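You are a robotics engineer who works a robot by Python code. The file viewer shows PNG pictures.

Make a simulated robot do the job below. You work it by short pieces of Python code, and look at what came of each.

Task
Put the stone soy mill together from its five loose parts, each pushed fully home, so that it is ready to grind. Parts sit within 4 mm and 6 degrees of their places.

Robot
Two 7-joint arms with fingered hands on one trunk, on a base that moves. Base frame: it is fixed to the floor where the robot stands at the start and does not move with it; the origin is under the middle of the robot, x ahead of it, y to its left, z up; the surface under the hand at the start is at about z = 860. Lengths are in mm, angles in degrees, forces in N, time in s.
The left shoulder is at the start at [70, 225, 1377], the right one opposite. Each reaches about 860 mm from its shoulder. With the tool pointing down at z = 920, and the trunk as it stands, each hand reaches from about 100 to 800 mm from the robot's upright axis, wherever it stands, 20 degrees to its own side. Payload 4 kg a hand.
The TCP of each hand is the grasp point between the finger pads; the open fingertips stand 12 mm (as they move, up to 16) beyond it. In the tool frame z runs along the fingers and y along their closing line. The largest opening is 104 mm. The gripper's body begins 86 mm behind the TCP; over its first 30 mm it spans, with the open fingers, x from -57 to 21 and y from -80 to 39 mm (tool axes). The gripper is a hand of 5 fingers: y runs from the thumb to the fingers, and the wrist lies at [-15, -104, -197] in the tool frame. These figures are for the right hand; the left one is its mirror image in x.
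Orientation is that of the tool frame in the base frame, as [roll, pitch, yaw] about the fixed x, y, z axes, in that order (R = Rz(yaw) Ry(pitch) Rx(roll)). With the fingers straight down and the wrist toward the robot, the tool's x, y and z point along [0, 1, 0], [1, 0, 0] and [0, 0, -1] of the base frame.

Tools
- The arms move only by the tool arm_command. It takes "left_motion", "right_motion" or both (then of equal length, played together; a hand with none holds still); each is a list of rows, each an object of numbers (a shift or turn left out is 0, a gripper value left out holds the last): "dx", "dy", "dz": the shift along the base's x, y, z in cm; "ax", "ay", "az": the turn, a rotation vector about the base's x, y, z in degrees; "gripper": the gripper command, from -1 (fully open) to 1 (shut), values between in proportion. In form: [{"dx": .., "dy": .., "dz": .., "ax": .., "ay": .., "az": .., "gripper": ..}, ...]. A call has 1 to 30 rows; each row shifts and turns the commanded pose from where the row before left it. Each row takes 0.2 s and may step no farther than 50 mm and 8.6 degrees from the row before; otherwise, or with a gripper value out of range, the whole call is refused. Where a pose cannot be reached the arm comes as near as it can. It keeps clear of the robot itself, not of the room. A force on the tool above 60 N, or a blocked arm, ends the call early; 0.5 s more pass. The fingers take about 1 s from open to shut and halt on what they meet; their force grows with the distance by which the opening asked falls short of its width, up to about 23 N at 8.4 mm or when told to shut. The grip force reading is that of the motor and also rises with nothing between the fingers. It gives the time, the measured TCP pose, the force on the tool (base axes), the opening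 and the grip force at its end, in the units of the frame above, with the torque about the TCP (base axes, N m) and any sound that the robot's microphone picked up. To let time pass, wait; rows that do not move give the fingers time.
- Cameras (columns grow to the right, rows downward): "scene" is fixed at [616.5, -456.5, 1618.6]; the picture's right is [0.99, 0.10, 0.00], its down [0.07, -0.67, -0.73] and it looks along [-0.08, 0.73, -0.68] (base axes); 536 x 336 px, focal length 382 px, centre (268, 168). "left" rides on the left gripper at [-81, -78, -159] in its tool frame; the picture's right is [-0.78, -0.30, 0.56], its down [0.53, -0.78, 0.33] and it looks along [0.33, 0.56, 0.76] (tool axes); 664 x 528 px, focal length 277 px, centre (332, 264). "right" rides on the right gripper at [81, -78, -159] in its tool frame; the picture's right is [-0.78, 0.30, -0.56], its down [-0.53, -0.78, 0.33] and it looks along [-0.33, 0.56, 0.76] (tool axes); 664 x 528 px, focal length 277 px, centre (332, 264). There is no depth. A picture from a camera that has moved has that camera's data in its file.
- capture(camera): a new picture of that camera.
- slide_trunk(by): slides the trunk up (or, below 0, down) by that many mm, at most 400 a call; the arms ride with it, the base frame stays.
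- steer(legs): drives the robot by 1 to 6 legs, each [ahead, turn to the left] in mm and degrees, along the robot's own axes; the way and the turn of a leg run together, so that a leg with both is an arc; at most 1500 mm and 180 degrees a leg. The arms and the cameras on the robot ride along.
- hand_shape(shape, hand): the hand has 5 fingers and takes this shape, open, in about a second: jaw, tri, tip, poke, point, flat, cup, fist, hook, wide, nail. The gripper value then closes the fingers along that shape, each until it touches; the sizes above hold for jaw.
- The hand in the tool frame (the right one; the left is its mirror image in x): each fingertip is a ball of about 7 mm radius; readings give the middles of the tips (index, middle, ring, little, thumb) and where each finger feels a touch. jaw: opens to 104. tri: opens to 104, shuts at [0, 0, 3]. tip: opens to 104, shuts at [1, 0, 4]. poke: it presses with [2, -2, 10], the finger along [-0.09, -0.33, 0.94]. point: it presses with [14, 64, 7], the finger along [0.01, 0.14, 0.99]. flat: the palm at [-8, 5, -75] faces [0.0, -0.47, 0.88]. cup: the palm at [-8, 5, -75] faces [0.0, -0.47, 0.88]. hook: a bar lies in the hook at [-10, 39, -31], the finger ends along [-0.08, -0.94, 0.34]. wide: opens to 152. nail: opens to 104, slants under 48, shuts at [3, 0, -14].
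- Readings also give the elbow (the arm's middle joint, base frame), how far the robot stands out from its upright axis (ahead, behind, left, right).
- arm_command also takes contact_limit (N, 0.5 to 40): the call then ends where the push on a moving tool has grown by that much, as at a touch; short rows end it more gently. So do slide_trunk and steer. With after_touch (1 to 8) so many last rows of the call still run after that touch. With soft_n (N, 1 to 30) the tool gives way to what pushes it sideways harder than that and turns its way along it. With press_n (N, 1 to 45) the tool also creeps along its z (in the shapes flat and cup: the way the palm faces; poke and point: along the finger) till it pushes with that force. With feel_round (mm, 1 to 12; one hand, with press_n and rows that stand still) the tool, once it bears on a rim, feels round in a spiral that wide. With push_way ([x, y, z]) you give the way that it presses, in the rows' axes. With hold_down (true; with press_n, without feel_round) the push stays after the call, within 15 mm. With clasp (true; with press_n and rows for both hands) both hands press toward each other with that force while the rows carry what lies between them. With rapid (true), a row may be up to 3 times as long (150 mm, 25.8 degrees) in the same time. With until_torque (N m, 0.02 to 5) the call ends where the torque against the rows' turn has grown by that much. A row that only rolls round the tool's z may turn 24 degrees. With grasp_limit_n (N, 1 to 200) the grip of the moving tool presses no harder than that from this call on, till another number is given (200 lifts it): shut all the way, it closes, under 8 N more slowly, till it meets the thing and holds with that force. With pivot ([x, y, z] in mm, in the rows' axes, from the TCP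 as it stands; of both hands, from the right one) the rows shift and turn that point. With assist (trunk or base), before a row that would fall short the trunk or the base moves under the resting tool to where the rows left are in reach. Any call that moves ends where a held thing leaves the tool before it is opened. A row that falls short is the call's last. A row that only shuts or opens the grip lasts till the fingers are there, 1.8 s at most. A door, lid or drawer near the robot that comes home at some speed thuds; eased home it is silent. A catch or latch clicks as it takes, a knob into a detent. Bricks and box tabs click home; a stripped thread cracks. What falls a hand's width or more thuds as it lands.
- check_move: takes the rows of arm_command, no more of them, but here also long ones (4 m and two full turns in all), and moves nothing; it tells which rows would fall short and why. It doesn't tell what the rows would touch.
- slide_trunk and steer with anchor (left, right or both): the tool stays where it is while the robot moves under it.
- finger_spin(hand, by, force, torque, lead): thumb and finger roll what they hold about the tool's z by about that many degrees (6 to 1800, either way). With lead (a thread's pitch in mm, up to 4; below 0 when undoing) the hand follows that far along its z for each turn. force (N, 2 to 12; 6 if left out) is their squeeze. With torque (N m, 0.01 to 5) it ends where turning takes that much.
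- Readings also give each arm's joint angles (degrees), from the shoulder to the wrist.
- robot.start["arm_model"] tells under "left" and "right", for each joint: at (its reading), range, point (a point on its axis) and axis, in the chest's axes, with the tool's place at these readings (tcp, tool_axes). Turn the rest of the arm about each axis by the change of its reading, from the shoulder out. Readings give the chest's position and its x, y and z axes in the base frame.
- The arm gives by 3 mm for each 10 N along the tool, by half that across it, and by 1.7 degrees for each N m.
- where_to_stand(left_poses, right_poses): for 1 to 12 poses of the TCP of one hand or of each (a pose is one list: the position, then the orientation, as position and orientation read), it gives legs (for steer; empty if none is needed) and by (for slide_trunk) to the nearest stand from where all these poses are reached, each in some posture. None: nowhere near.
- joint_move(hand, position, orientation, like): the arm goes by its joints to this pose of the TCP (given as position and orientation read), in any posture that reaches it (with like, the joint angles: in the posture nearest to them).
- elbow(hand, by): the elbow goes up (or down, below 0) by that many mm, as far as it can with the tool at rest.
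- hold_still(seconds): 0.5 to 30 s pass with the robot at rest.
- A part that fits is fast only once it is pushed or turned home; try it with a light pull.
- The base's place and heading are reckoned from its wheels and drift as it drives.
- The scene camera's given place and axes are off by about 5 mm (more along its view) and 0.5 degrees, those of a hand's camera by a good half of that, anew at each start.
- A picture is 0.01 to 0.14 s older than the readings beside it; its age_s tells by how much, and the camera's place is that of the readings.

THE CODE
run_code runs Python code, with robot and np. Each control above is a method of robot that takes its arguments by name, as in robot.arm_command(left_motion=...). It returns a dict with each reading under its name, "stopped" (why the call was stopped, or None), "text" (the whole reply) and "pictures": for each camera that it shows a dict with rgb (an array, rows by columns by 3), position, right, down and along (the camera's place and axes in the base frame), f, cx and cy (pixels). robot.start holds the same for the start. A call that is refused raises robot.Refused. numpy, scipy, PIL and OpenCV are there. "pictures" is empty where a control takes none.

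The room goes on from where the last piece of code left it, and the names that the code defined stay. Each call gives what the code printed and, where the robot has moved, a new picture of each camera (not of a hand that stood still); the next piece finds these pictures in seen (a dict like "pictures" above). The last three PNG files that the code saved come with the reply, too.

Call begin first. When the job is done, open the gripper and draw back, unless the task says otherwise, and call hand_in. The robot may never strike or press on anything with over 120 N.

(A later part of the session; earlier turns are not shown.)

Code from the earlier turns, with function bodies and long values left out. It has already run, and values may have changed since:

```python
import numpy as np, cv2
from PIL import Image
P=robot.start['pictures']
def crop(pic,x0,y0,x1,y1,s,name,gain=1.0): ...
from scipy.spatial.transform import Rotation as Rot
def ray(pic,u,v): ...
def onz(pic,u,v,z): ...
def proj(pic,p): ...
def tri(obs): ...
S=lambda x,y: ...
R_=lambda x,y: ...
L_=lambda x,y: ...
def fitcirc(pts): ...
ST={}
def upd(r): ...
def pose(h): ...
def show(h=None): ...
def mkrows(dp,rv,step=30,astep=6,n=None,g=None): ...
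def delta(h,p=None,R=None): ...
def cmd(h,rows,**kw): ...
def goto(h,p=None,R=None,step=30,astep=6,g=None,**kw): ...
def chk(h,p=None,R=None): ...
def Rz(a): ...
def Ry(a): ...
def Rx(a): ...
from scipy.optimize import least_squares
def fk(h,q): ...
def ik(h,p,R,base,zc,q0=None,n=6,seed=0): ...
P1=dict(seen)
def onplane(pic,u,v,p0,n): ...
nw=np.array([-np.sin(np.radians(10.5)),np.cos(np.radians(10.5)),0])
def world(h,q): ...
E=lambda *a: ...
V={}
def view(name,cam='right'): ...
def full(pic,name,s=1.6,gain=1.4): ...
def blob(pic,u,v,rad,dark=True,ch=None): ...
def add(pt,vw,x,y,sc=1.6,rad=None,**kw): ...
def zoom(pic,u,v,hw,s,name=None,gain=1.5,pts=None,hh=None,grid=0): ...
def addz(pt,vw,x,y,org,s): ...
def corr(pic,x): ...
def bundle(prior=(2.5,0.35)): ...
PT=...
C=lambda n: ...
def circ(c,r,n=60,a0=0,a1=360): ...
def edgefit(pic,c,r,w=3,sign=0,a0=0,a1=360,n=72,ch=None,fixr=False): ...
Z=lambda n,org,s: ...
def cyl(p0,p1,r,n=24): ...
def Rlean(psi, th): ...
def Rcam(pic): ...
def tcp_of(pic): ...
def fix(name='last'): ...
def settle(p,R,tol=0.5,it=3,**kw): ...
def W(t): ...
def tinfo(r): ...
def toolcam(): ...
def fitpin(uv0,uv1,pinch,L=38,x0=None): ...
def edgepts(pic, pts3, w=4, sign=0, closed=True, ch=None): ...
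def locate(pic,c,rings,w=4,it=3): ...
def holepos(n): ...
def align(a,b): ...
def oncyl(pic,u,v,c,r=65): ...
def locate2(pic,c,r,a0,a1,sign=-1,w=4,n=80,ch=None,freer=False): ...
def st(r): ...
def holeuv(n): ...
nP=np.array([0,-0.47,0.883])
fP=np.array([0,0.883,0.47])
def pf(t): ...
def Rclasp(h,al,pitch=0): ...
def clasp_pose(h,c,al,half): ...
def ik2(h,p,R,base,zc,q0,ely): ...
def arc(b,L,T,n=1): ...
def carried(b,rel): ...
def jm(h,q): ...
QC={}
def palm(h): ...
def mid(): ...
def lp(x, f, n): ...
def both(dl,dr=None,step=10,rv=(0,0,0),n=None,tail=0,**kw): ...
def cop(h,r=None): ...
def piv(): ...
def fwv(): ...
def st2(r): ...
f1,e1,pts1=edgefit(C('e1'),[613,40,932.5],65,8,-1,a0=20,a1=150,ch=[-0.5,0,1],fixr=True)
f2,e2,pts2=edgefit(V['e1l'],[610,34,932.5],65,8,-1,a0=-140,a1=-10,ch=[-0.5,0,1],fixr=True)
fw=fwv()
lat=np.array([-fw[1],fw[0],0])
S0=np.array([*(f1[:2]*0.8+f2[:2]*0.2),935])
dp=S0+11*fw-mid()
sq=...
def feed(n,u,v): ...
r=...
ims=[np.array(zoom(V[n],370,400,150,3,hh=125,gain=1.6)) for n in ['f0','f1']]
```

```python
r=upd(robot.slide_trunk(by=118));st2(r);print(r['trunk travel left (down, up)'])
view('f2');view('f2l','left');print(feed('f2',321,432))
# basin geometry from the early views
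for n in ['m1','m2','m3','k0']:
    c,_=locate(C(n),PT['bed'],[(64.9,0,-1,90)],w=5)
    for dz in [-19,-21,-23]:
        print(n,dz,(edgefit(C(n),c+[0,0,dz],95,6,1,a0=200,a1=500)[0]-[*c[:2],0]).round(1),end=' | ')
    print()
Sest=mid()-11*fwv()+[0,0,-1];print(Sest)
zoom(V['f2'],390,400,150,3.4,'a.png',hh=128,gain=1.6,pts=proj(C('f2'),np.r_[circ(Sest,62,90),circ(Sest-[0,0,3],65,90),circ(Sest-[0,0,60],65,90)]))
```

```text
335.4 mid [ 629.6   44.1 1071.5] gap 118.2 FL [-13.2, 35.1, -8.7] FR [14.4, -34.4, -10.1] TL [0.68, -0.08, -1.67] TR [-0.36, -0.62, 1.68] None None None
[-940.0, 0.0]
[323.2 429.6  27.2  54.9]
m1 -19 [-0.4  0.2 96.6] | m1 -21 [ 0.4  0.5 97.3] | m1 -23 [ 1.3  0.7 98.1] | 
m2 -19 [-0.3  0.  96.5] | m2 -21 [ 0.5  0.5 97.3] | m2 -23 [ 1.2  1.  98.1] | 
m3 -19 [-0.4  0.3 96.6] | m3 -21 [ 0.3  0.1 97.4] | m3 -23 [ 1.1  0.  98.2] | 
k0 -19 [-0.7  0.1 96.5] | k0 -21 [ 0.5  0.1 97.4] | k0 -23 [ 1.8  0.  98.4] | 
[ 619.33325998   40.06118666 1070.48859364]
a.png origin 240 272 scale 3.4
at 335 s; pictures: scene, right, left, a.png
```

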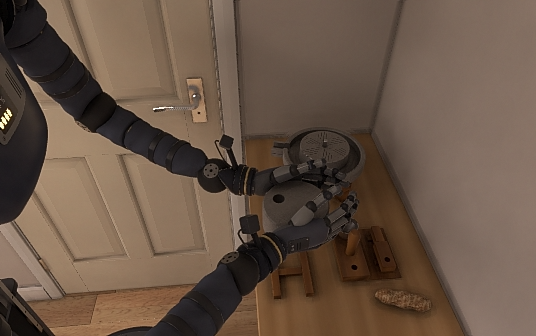

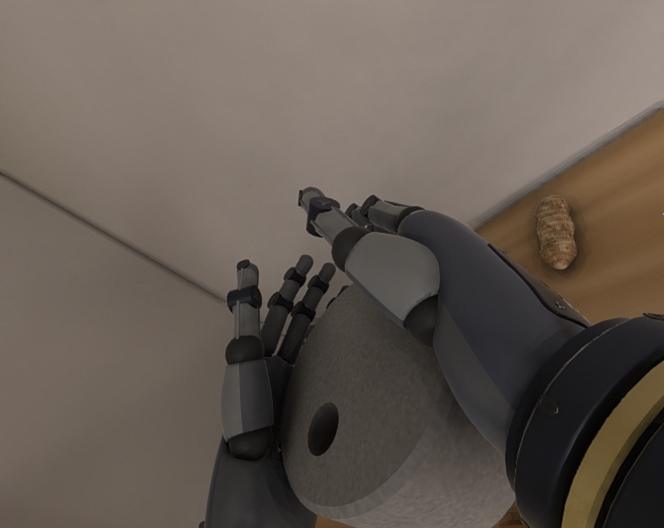

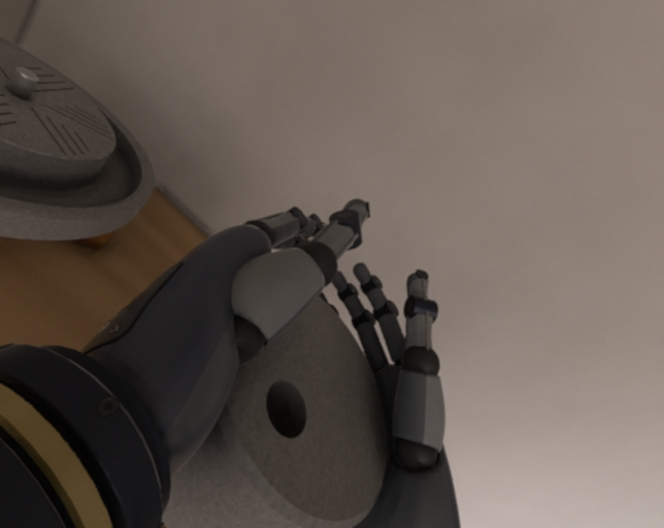

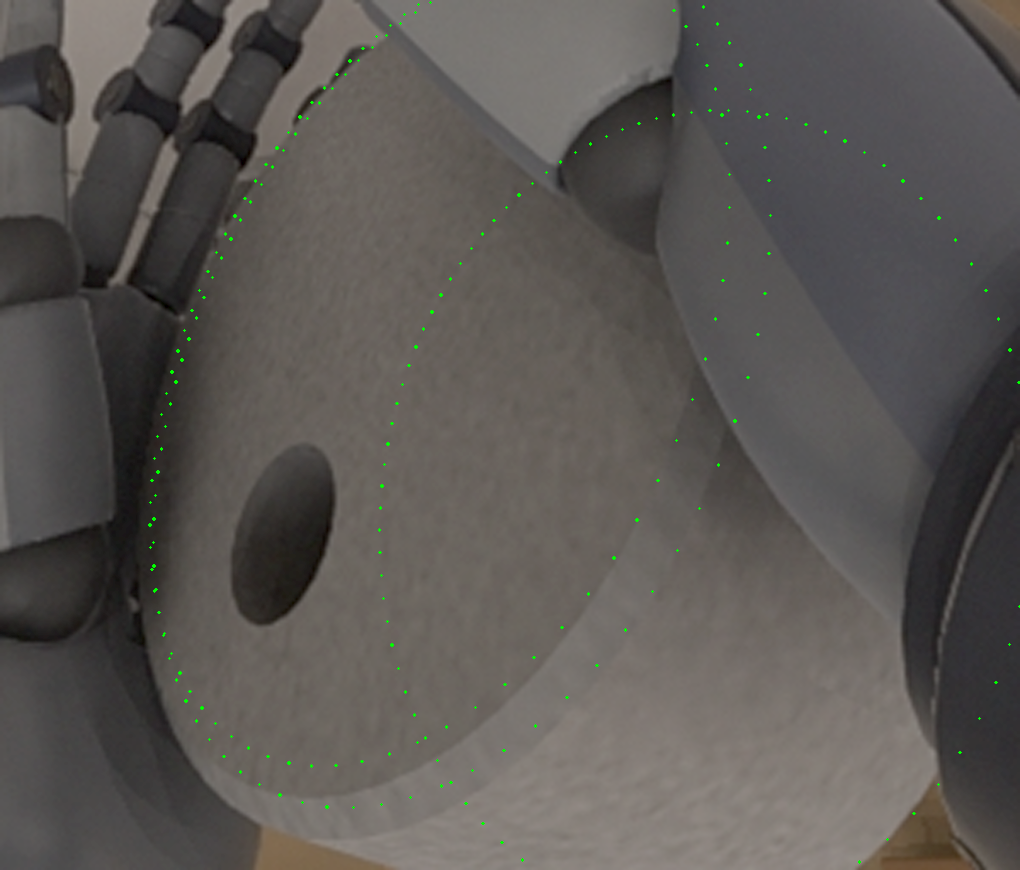

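```python
def ringpts(x,r,dz,n=120,off=(0,0)):
    Rm=Rot.from_rotvec(np.radians([x[3],x[4],0]));return x[:3]+Rm.apply(circ([off[0],off[1],dz],r,n))
def dist2curve(uv,cur):
    a=cur;b=np.roll(cur,-1,0);ab=b-a;out=[]
    for p in uv:
        t=np.clip(((p-a)*ab).sum(1)/(ab*ab).sum(1),0,1);q=a+t[:,None]*ab;dd=np.linalg.norm(p-q,axis=1);k=dd.argmin()
        out.append(dd[k]*np.sign(ab[k,0]*(p-q[k])[1]-ab[k,1]*(p-q[k])[0]))
    return np.array(out)
o=np.array([240,272]);s_=3.4
topE=o+np.array([(310,798),(360,794),(420,770),(500,712),(560,640),(620,545),(250,785),(205,742)])/s_
chamE=o+np.array([(345,838),(400,828),(470,790),(560,712),(620,635),(680,535),(280,831),(220,790),(170,720),(143,610),(142,500),(160,390),(215,245),(290,135),(370,50)])/s_
botE=o+np.array([(865,862),(900,822),(932,772)])/s_
holeE=o+np.array([(305,444),(335,495),(320,565),(265,625),(232,580),(248,500)])/s_
pic=C('f2')
def f(x):
    cs=lambda r,dz,off=(0,0):proj(pic,ringpts(x,r,dz,off=off))
    off=x[7]*np.array([np.cos(np.radians(x[8])),np.sin(np.radians(x[8]))])
    return np.r_[dist2curve(topE,cs(x[5],0)),dist2curve(chamE,cs(65,-x[6])),dist2curve(botE,cs(65,-60))*.5,dist2curve(holeE,cs(11.75,0,off)),(x[5]-62)/1,(x[6]-3)/1,(x[7]-35.5)/1]
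s=least_squares(f,[*Sest,0,0,62,3,35.5,165]);XS=s.x;print(XS.round(2),s.fun.round(1),np.sqrt(np.diag(np.linalg.inv(s.jac.T@s.jac))).round(2)*0.5)
Rm=Rot.from_rotvec(np.radians([XS[3],XS[4],0]));Sb=XS[:3]+Rm.apply([0,0,-60]);print('bottom centre',Sb.round(1),'axis',Rm.apply([0,0,1]).round(3),'fw,lat tilt deg',np.degrees(Rm.apply([0,0,1])@fw).round(1),np.degrees(Rm.apply([0,0,1])@lat).round(1))
print('rel mid',((Sb-mid())@np.array([fw,lat,[0,0,1]]).T).round(1))
for h in ['left','right']:
    R=pose(h)[1];print(h,'f',R.apply(fP).round(3),'n',R.apply(nP).round(3))
zoom(V['f2'],390,400,150,3.4,'a.png',hh=128,gain=1.6,pts=proj(pic,np.r_[ringpts(XS,XS[5],0),ringpts(XS,65,-XS[6]),ringpts(XS,65,-60),ringpts(XS,11.75,0,24,XS[7]*np.array([np.cos(np.radians(XS[8])),np.sin(np.radians(XS[8]))]))]))
```

```text
[ 6.16190e+02  4.36800e+01  1.06965e+03  2.30000e-01 -1.18000e+00
  6.18900e+01  2.13000e+00  3.49700e+01  1.66920e+02] [ 0.2  0.6  0.5  0.5 -0.6 -0.9  0.6 -1.5  0.1  0.3 -0.6 -0.5 -0.4  1.
  0.3 -0.8 -0.1 -0.2  0.3  1.1  1.1 -0.6 -0.7  0.7  0.2 -0.3  0.3  0.2
 -0.2  0.1  0.1 -0.2 -0.1 -0.9 -0.5] [0.075 0.345 0.35  0.14  0.155 0.1   0.18  0.175 0.535]
bottom centre [ 617.4   43.9 1009.7] axis [-0.021 -0.004  1.   ] fw,lat tilt deg -1.2 0.2
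rel mid [-11.3   4.3 -61.8]
left f [0.942 0.337 0.004] n [ 0.337 -0.941 -0.043]
right f [0.92  0.393 0.007] n [-0.393  0.92  -0.031]
a.png origin 240 272 scale 3.4
at 335 s; pictures: a.png
```

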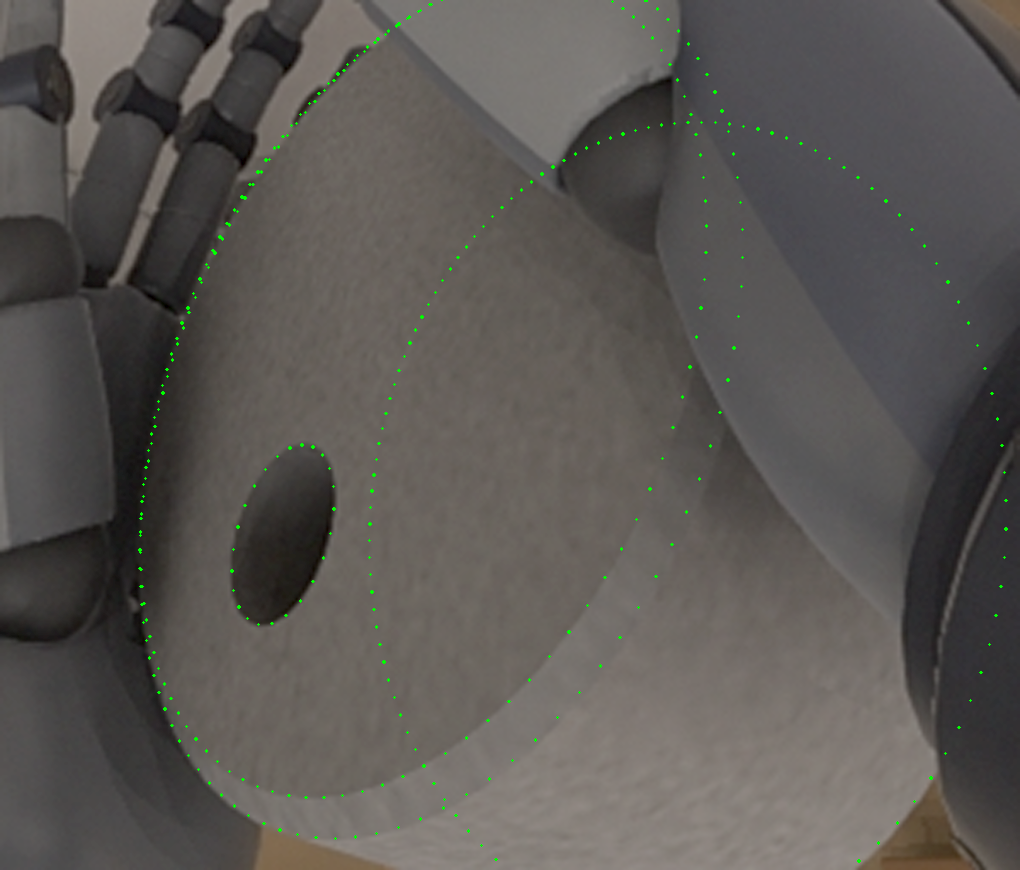

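```python
print('pin by left cam',onz(V['f2l'],24,76,996).round(1))
Bn=np.array([*ST['chest position'][:2],ST['robot x, y, heading'][2]])
Sm=Sb-2*lat
rel=Rz(-Bn[2]).apply([*(Sm[:2]-Bn[:2]),0])[:2];print(Bn,rel.round(1))
s=least_squares(lambda x:carried(arc(Bn,*x)[-1],rel)-[678,337],[200,30]);L_,T_=s.x;Be=arc(Bn,*s.x)[-1];print(s.x.round(1),Be.round(1),[carried(b,rel).round().tolist() for b in arc(Bn,*s.x)[::10]])
for nm,p in [('left elbow',ST['left_elbow']),('left wrist',pose('left')[0]+pose('left')[1].apply([15,-104,-197])),('right elbow',ST['right_elbow']),('right wrist',pose('right')[0]+pose('right')[1].apply([-15,-104,-197]))]:
    q=carried(Be,Rz(-Bn[2]).apply([*(np.array(p[:2])-Bn[:2]),0])[:2]);print(nm,q.round(),round(p[2]),'to door',round(406.7-q@nw[:2]))
r=upd(robot.steer(legs=[[float(L_*0.6),float(T_*0.6)]]));st2(r);print(r['robot x, y, heading'])
view('f3');print(feed('f3',321,432))
```

```text
pin by left cam [670.5 325.5 996. ]
[ 141.  -147.6   21.5] [513.5   1.6]
[214.8  23.9] [318.9 -30.   45.4] [[621.0, 48.0], [642.0, 104.0], [658.0, 163.0], [670.0, 222.0], [676.0, 282.0]]
left elbow [193. 294.] 1134 to door 153
left wrist [495. 320.] 1067 to door 182
right elbow [ 642. -154.] 1132 to door 675
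right wrist [667. 151.] 1064 to door 380
340.2 mid [ 674.4  219.1 1070.6] gap 117.8 FL [-21.3, 29.9, -8.4] FR [22.4, -30.7, -10.7] TL [0.73, 0.06, -1.67] TR [-0.21, -0.68, 1.7] None None None
[244.5, -91.3, 36.1]
[323.3 429.4  27.2  55. ]
at 340 s; pictures: scene, right, left
```

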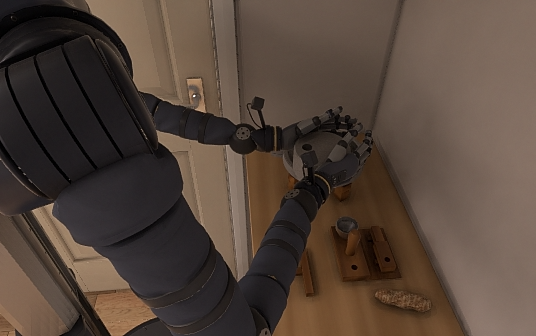

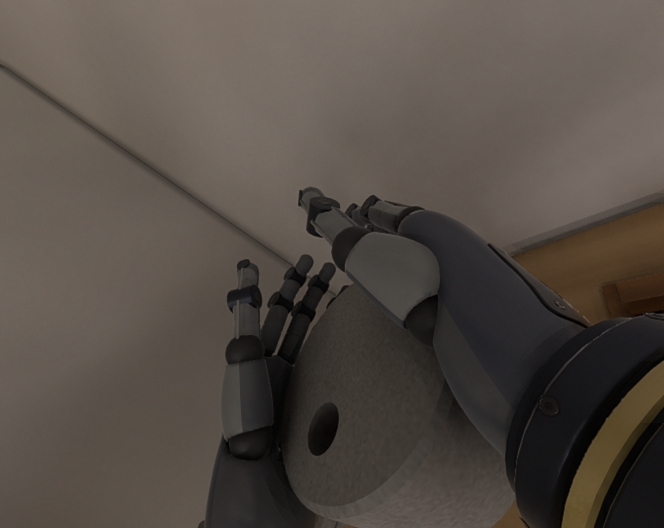

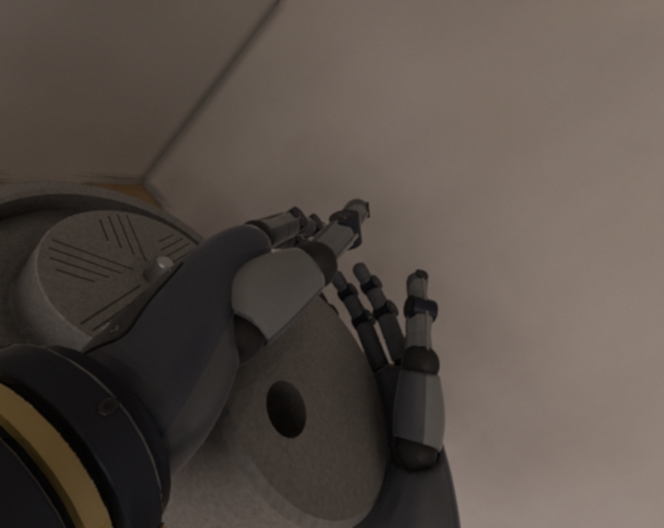

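```python
view('f3l','left');view('f3s','scene')
zoom(V['f3l'],110,270,100,5,'a.png',gain=1.9,hh=85)
zoom(V['f3l'],300,410,120,4,'b.png',gain=1.9,hh=118)
zoom(V['f3s'],315,160,60,8,'c.png',gain=1.6)
```

```text
a.png origin 10 185 scale 5
b.png origin 180 292 scale 4
c.png origin 255 100 scale 8
at 340 s; pictures: a.png, b.png, c.png
```

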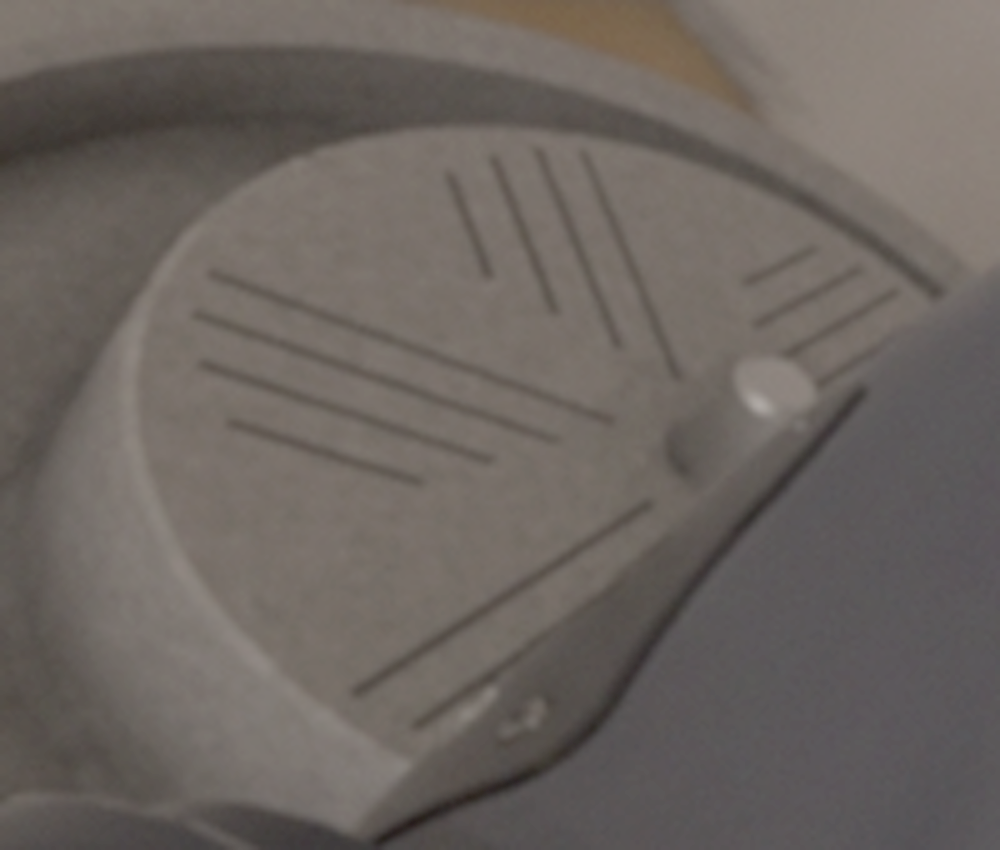

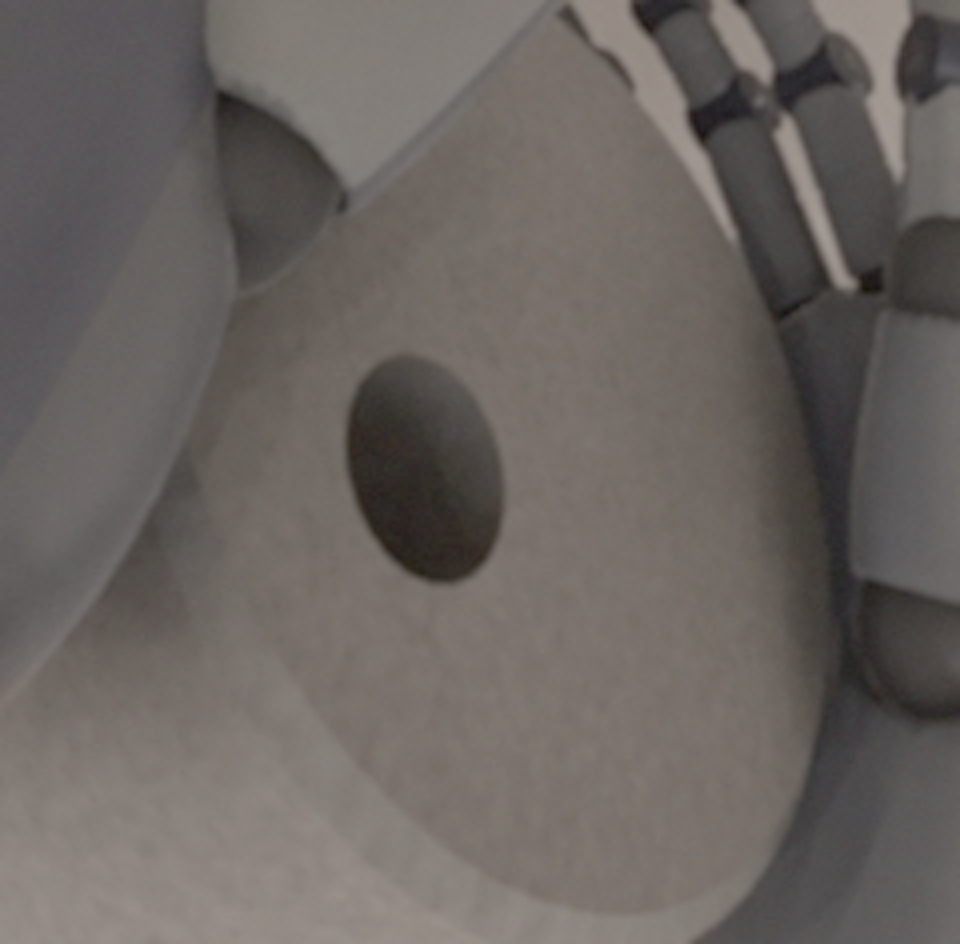

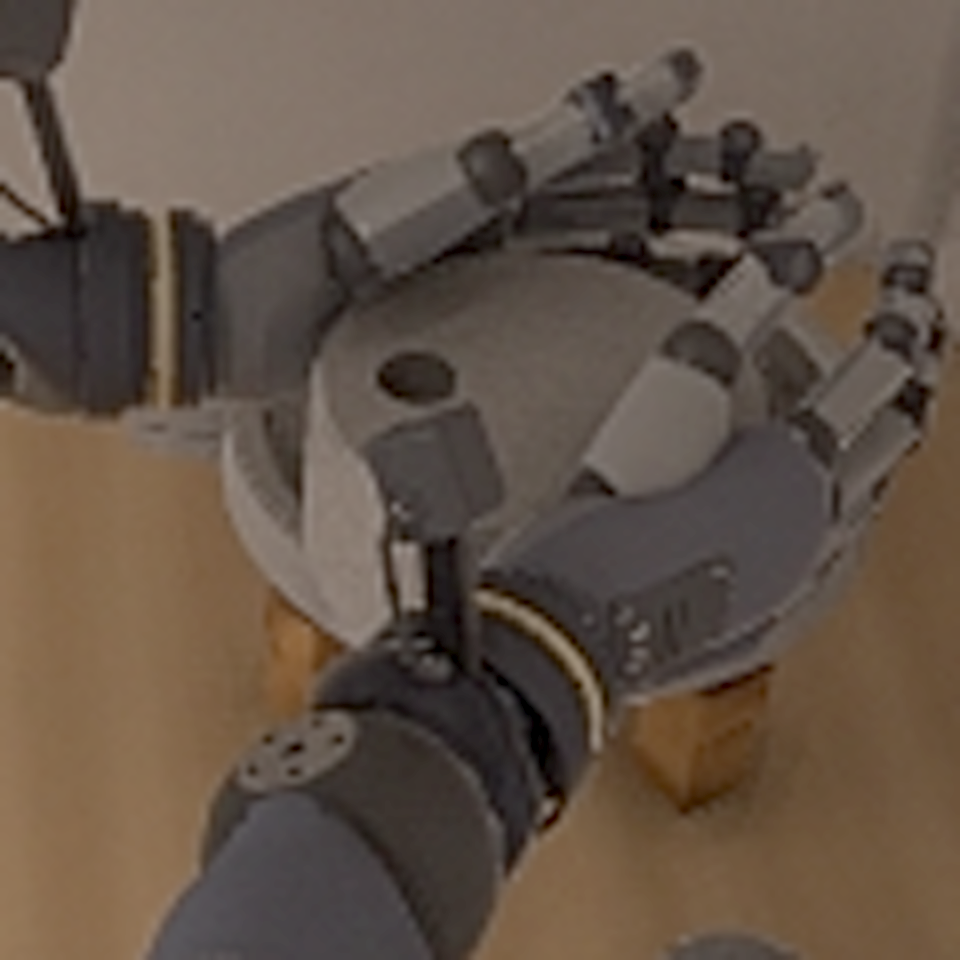

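```python
picL=V['f3l']
A_=lambda pts:np.array([10,185])+np.array(pts)/5.
B_=lambda pts:np.array([180,292])+np.array(pts)/4.
bedFar=A_([(215,210),(300,158),(400,130),(500,125),(600,135),(700,162),(800,205),(900,268)])
bedNear=A_([(160,275),(139,350),(142,430),(170,520),(225,610),(300,685),(390,748)])
rimIn=A_([(20,82),(150,52),(300,44),(450,58),(600,97),(750,163),(900,258)])
pinT=A_([(776,386)])[0]
topL=B_([(280,655),(330,735),(400,810),(480,875),(560,905),(640,913),(710,898),(765,855)])
chamL=B_([(590,48),(650,115),(730,235),(790,365),(825,520),(838,640),(818,760),(770,865),(700,938),(480,935),(380,872),(290,780)])
holeL=B_([(405,353),(470,385),(505,490),(490,555),(445,583),(385,555),(347,460),(362,385)])
hd=ST['robot x, y, heading'][2]-21.5
tl=Rz(hd).apply([XS[3],XS[4],0])
def f(x):
    pic=corr(picL,np.r_[0,0,0,x[9:12]])
    xs=x[:5];xb=np.r_[x[6:9],0,0]
    cs=lambda xx,r,dz,off=(0,0):proj(pic,ringpts(xx,r,dz,off=off))
    off=35*np.array([np.cos(np.radians(x[5])),np.sin(np.radians(x[5]))])
    return np.r_[dist2curve(topL,cs(xs,61.9,0)),dist2curve(chamL,cs(xs,65,-2.1)),dist2curve(holeL,cs(xs,11.75,0,off)),
       dist2curve(bedFar,cs(xb,64.7,-0.3)),dist2curve(bedNear,cs(xb,63.8,0)),dist2curve(rimIn,cs(xb,97,-20)),(proj(pic,xb[:3]+[0,0,19.5])-pinT)*2,x[9:12]/0.6,(x[3:5]-tl[:2])/1.0,(x[2]-x[8]-94.5)/2]
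m=mid()
s=least_squares(f,[m[0]-9,m[1]-6,1070,*tl[:2],182,677,335,976,0,0,0]);x=s.x;print(x.round(2),s.fun.round(1))
SbL=x[:3]+Rot.from_rotvec(np.radians([x[3],x[4],0])).apply([0,0,-60]);offL=x[6:9]-SbL;print('bed - stone bottom (left cam)',offL.round(1))
# scene camera
scn=V['f3s'];bh=blob(P['scene'],324.6,146,5);print(bh)
bedS=onz(P['scene'],bh[0],bh[1],975.7);fb=blob(scn,307,147,8);print(fb)
def stoneS(pic,fb,ztop,az,tl):
    Rm=Rot.from_rotvec(np.radians([tl[0],tl[1],0]));o=Rm.apply(35*np.array([np.cos(np.radians(az)),np.sin(np.radians(az)),0]))
    return onz(pic,fb[0],fb[1],ztop+o[2])-o+Rm.apply([0,0,-60])
print('bed - stone bottom (scene)',(bedS-stoneS(scn,fb,1070.2,XS[8]+hd,tl)).round(1),bedS.round(1))
print('by odometry',(np.array([678,337,976])-(m+Rz(hd).apply(Sm-np.array([629.6,44.1,1071.5])))).round(1))
```

```text
[ 6.62250e+02  2.10040e+02  1.06971e+03  7.00000e-02 -5.60000e-01
  1.80740e+02  6.75510e+02  3.34800e+02  9.75010e+02 -1.90000e-01
 -2.70000e-01  4.00000e-02] [-0.7  0.1 -0.4  0.4 -0.8 -0.8  0.9  1.4 -0.5 -0.6 -0.3  0.5 -0.4  0.9
 -0.4 -1.2 -0.4 -0.2  0.8  1.6  0.4  0.8 -0.1 -0.1 -0.2  0.2 -0.4 -0.6
 -0.4  0.   0.3  0.3  0.7  0.7  0.9  1.3  1.4  0.3 -0.5 -0.6 -0.1 -0.1
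  0.1 -1.4 -0.3  0.2  0.5  0.1 -0.7 -0.9  0.5 -1.  -0.3 -0.5  0.1 -0.5
  0.5  0.1]
bed - stone bottom (left cam) [ 12.7 124.7 -34.7]
(324.5985876719157, 146.10288206736246, 2.868535359700521, 5.093552907307942)
(307.1269359588623, 147.2898743947347, 6.63261349995931, 10.020759582519531)
bed - stone bottom (scene) [ 12.9 122.7 -34.5] [684.1 337.2 975.7]
by odometry [ 14.2 122.8 -32.8]
at 340 s; pictures: none, as the robot has not moved
```

```python
m_f3=mid().copy();h_f3=ST['robot x, y, heading'][2];fw3=fwv()
S_f3=m_f3+Rz(hd).apply(Sm-np.array([629.6,44.1,1071.5]));TG=S_f3[:2]+[13,123.5]
Bn=np.array([*ST['chest position'][:2],h_f3]);rel=Rz(-Bn[2]).apply([*(S_f3[:2]-Bn[:2]),0])[:2]
s=least_squares(lambda x:carried(arc(Bn,*x)[-1],rel)-TG,[90,10]);print(s.x.round(1))
r=upd(robot.steer(legs=[[float(s.x[0]),float(s.x[1])]]));st2(r);print(r['robot x, y, heading'])
def stone_now():
    dh=ST['robot x, y, heading'][2]-h_f3;return mid()+Rz(dh).apply(S_f3-m_f3)
def scene_off(z=None):
    scn=view('g','scene');hd=ST['robot x, y, heading'][2]-21.5;tl=Rz(hd).apply([0.2,-0.9,0]);az=166.5+hd
    zt=(stone_now()[2]+60.5) if z is None else z
    guess=np.r_[bedS[:2]+(stone_now()[:2]-TG),zt]+35*np.array([np.cos(np.radians(az)),np.sin(np.radians(az)),0])
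    u,v=proj(scn,guess);fb=blob(scn,u,v,7)
    return (bedS-stoneS(scn,fb,zt,az,tl)).round(1),np.round(fb,1)
print('odo',(TG-stone_now()[:2]).round(1),'scene',scene_off(),scene_off())
view('f4');print(feed('f4',321,432))
zoom(V['g'],320,135,60,8,'a.png',gain=1.6,pts=proj(V['g'],np.r_[circ([*bedS[:2],1068],65,40),circ([*bedS[:2],1010],65,40)]))
```

```text
[90.6  9.5]
343.6 mid [ 682.4  349.4 1070.9] gap 115.8 FL [0.8, 0.5, -0.1] FR [-0.1, 0.1, -1.1] TL [-0.02, -0.03, 0.0] TR [0.04, 0.02, 0.01] None None None
[314.7, -28.6, 45.7]
odo [ 4.  -5.1] scene (array([  8.3, -16.5, -33.8]), array([310.9, 113.8,  10.3,  17.3])) (array([  8.3, -16.5, -33.8]), array([310.9, 113.8,  10.3,  17.3]))
[308.3 414.9  48.4 222.9]
a.png origin 260 75 scale 8
at 344 s; pictures: scene, right, left, a.png
```

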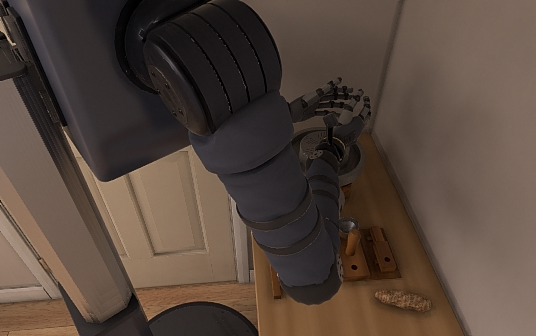

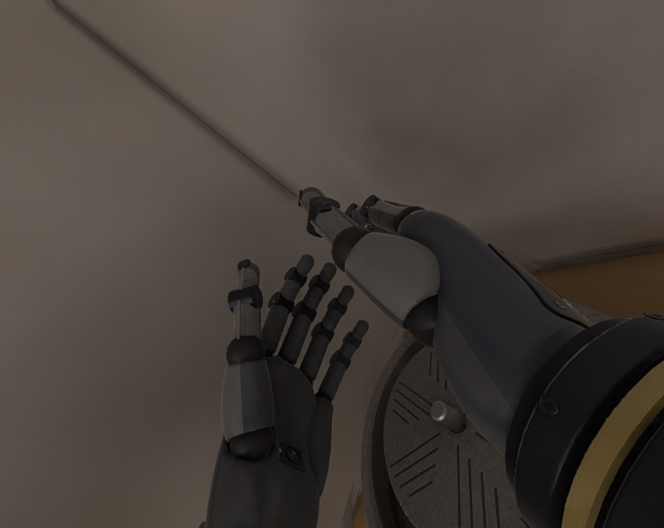

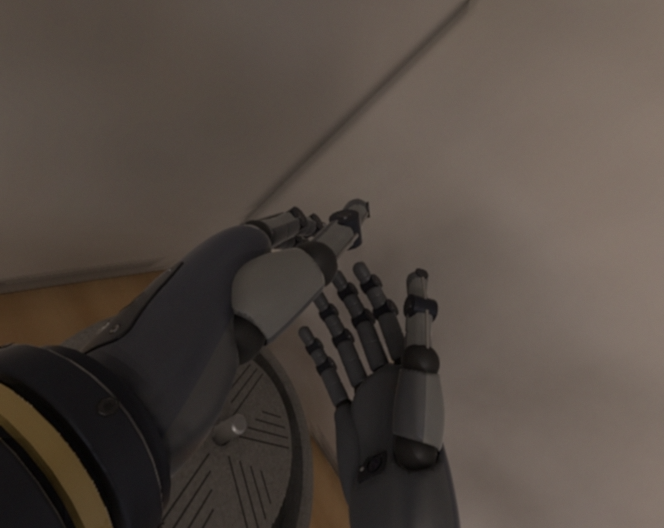

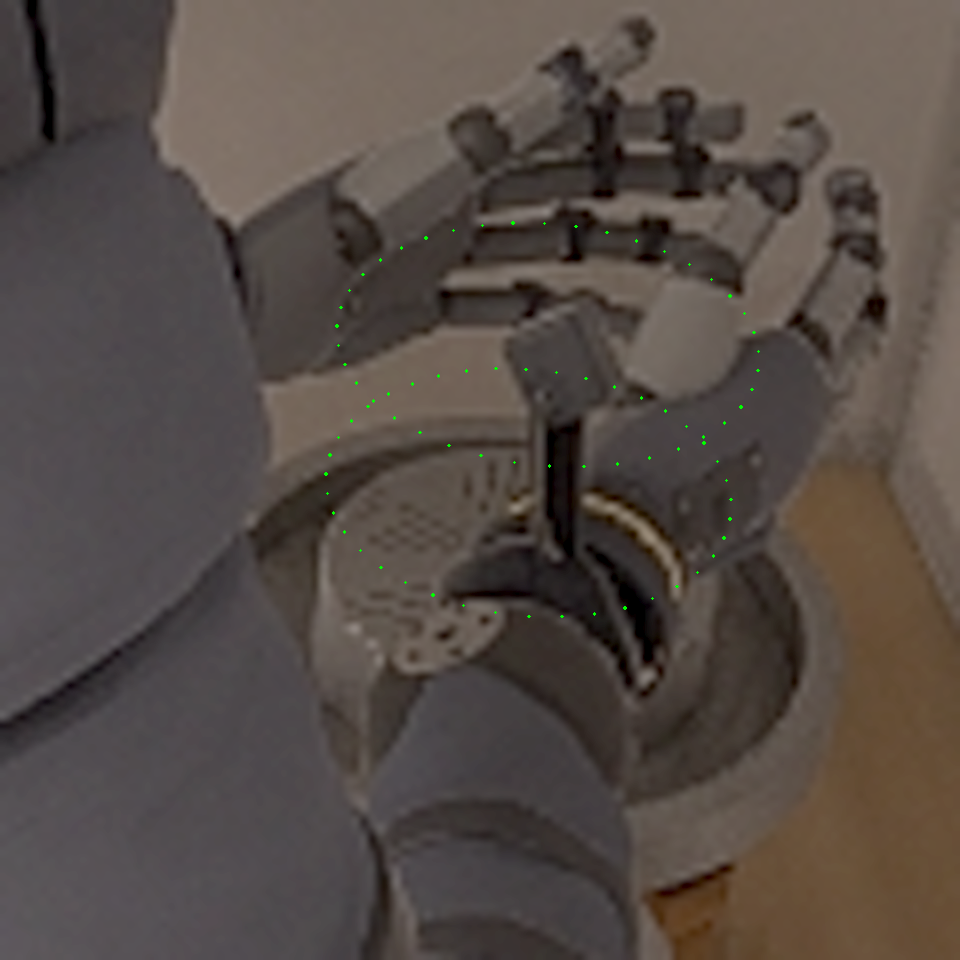

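```python
print(r['text'])
zoom(V['g'],300,230,120,4,'a.png',gain=1.6,hh=106)
```

```text
time_s: 343.6
left_position: [710.4, 361.0, 1076.7]
left_orientation: [148.7, 87.6, 130.6]
left_contact_force: [0.8, 0.5, -0.1]
left_ft_torque: [-0.02, -0.03, 0.0]
left_finger_gap: 14.8
left_finger_force: 0.0
left_shape: cup
left_fingertips: [[-15.2, 71.9, -4.3], [8.7, 79.9, 2.0], [35.5, 71.9, -5.2], [58.2, 54.4, -20.0], [-53.9, 40.2, -35.6]]
left_joint angles: [10.8, 18.9, -46.2, 86.6, 83.3, 17.2, 26.7]
left_elbow: [188.1, 290.7, 1136.3]
right_position: [694.4, 378.6, 1076.2]
right_orientation: [145.5, -88.2, 144.0]
right_contact_force: [-0.1, 0.1, -1.1]
right_ft_torque: [0.04, 0.02, 0.01]
right_finger_gap: 15.1
right_finger_force: 0.1
right_shape: cup
right_fingertips: [[16.4, 73.0, -5.9], [-9.7, 79.8, 1.1], [-33.2, 73.0, -3.4], [-57.8, 54.3, -18.9], [53.7, 41.3, -35.7]]
right_joint angles: [10.8, 18.7, -46.4, 86.2, 82.4, 17.8, 28.1]
right_elbow: [644.1, -147.6, 1132.7]
trunk travel left (down, up): [-938.0, 2.0]
robot x, y, heading: [314.7, -28.6, 45.7]
stands out: [638.0, 270.0, 397.0, 395.0]
chest position: [317.9, -27.4, 1442.3]
chest axes: [[0.6959, 0.7181, -0.002], [-0.7181, 0.6959, -0.0006], [0.001, 0.0019, 1.0]]
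a.png origin 180 124 scale 4
at 344 s; pictures: a.png
```

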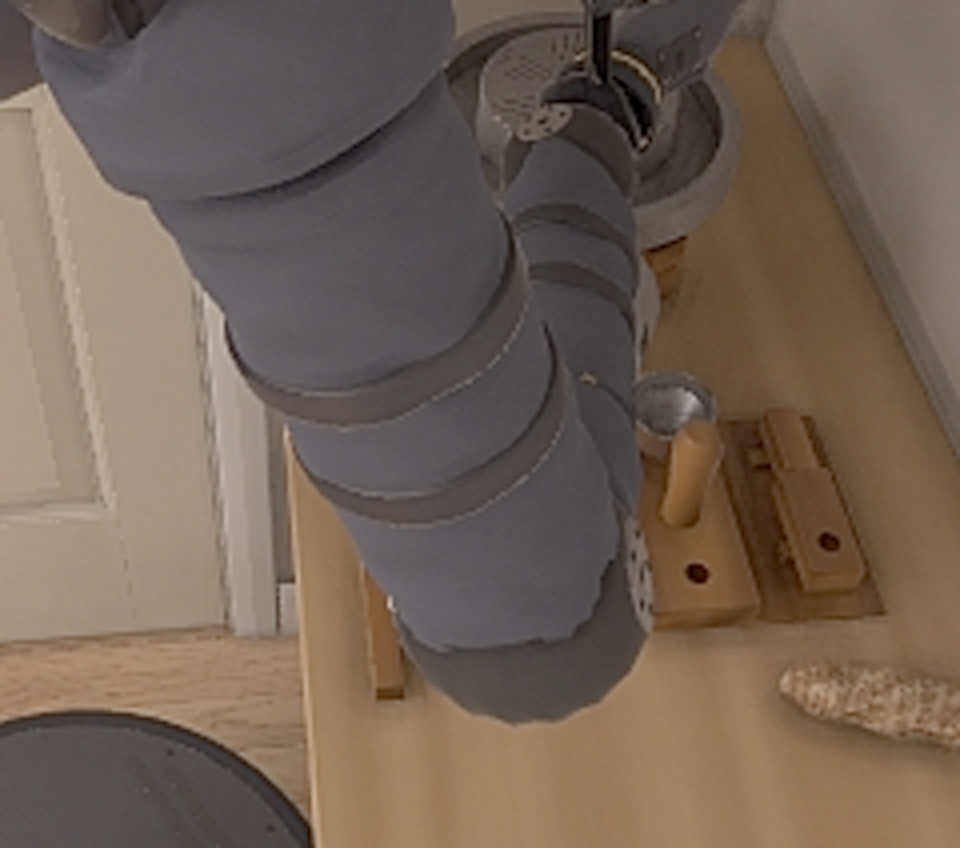

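```python
r=upd(robot.steer(legs=[[-215,-24]]));print(r['stopped'],r['robot x, y, heading'],mid().round(1))
view('h0s','scene');view('h0l','left');view('h0')
ims=[np.array(zoom(p,325,200,75,6,hh=85,gain=1.5)) for p in [P1['scene'],V['h0s']]]
Image.fromarray(np.hstack(ims)).save('a.png')
```

```text
None [146.1, -149.9, 21.9] [ 631.3   50.4 1070.8]
at 345 s; pictures: scene, right, left, a.png
```

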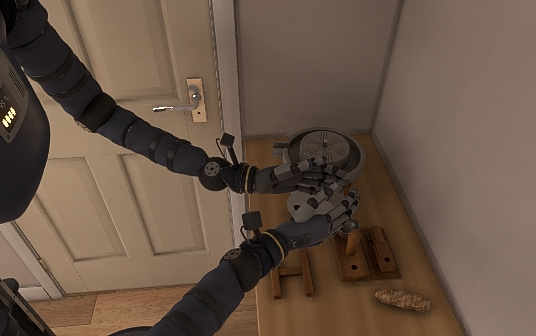

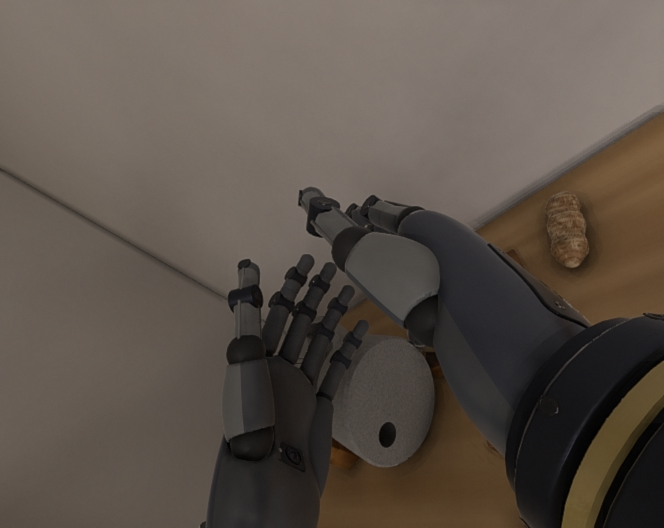

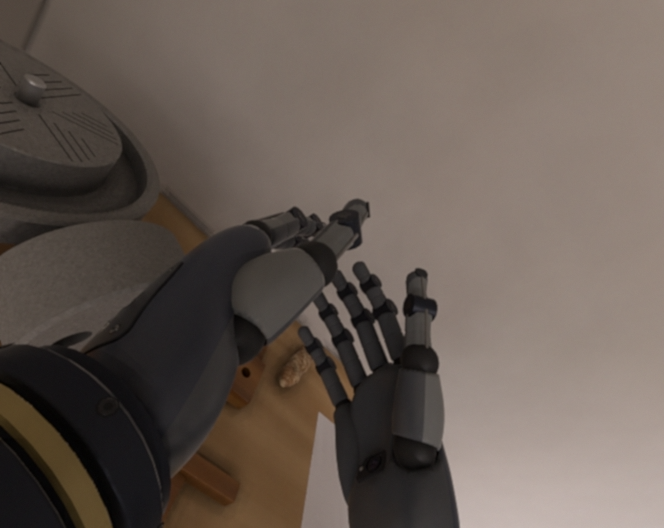

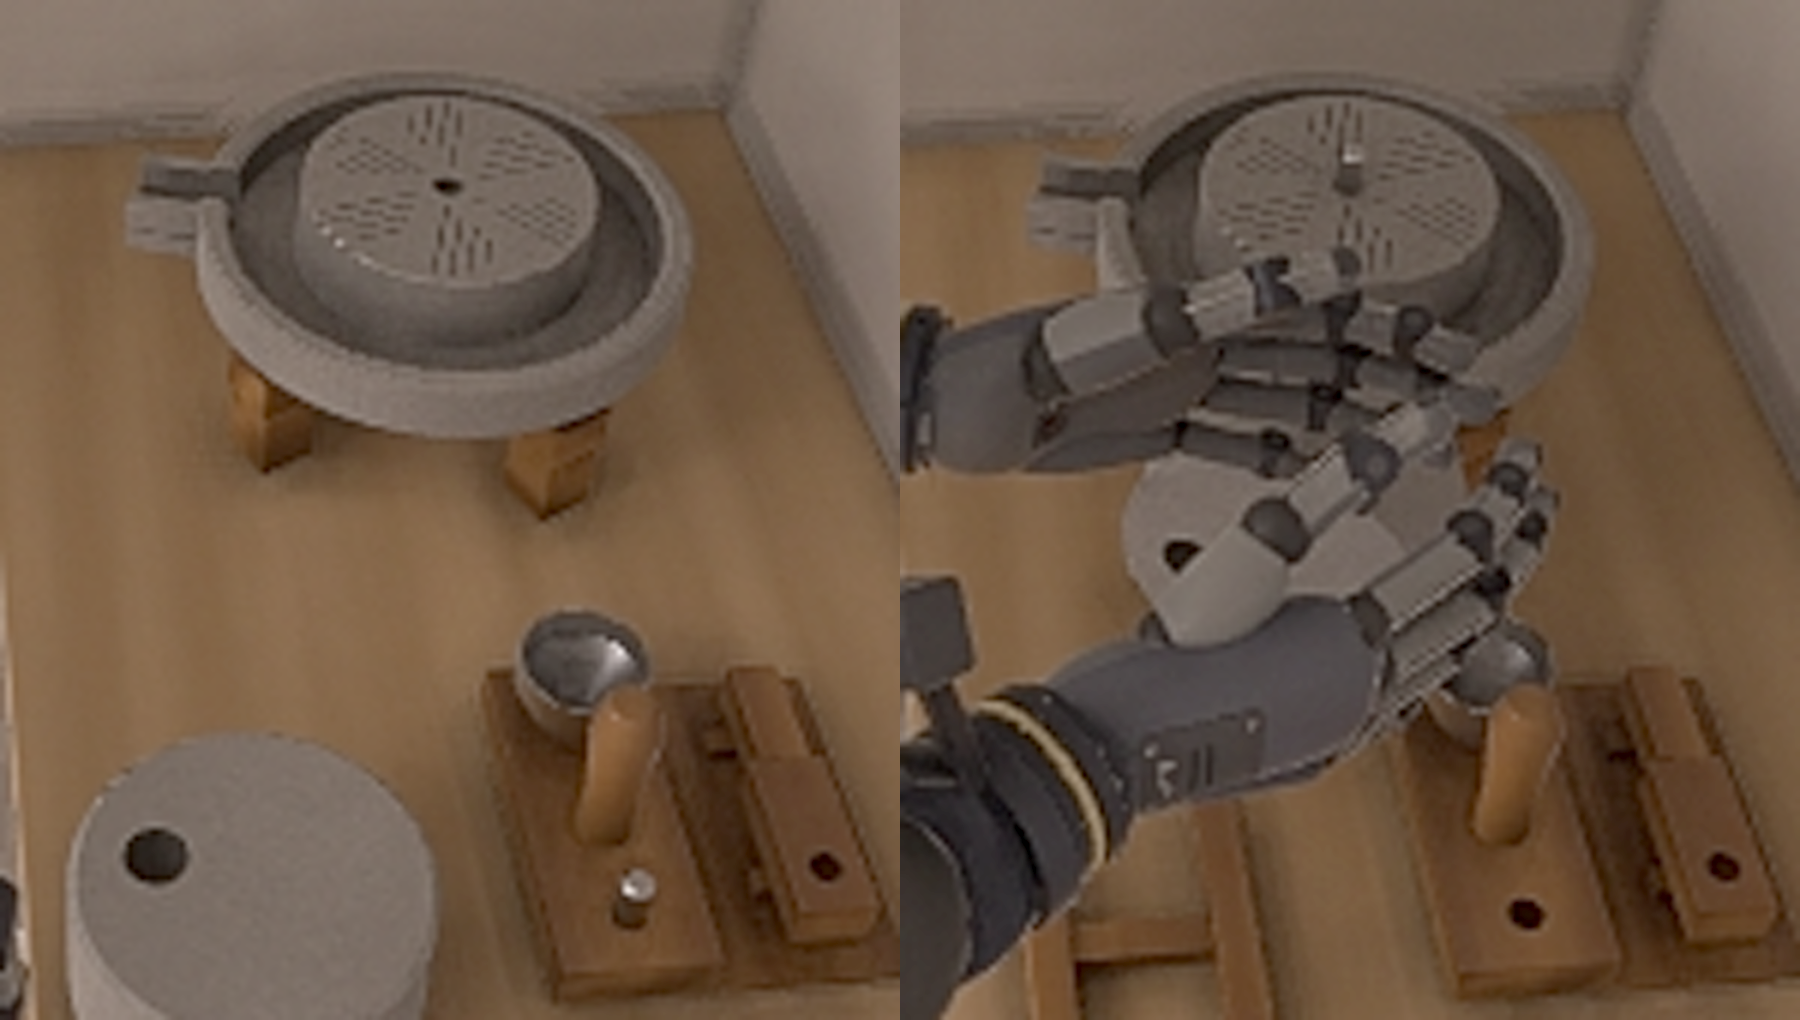

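```python
r=upd(robot.steer(legs=[[0,-20]]));print(r['stopped'],r['robot x, y, heading'],mid().round(1))
view('h1s','scene');view('h1l','left');view('h1')
zoom(V['h1s'],325,195,60,8,'a.png',gain=1.5)
```

```text
None [142.1, -147.2, 1.8] [ 666.  -134.3 1072.2]
a.png origin 265 135 scale 8
at 347 s; pictures: scene, right, left, a.png
```

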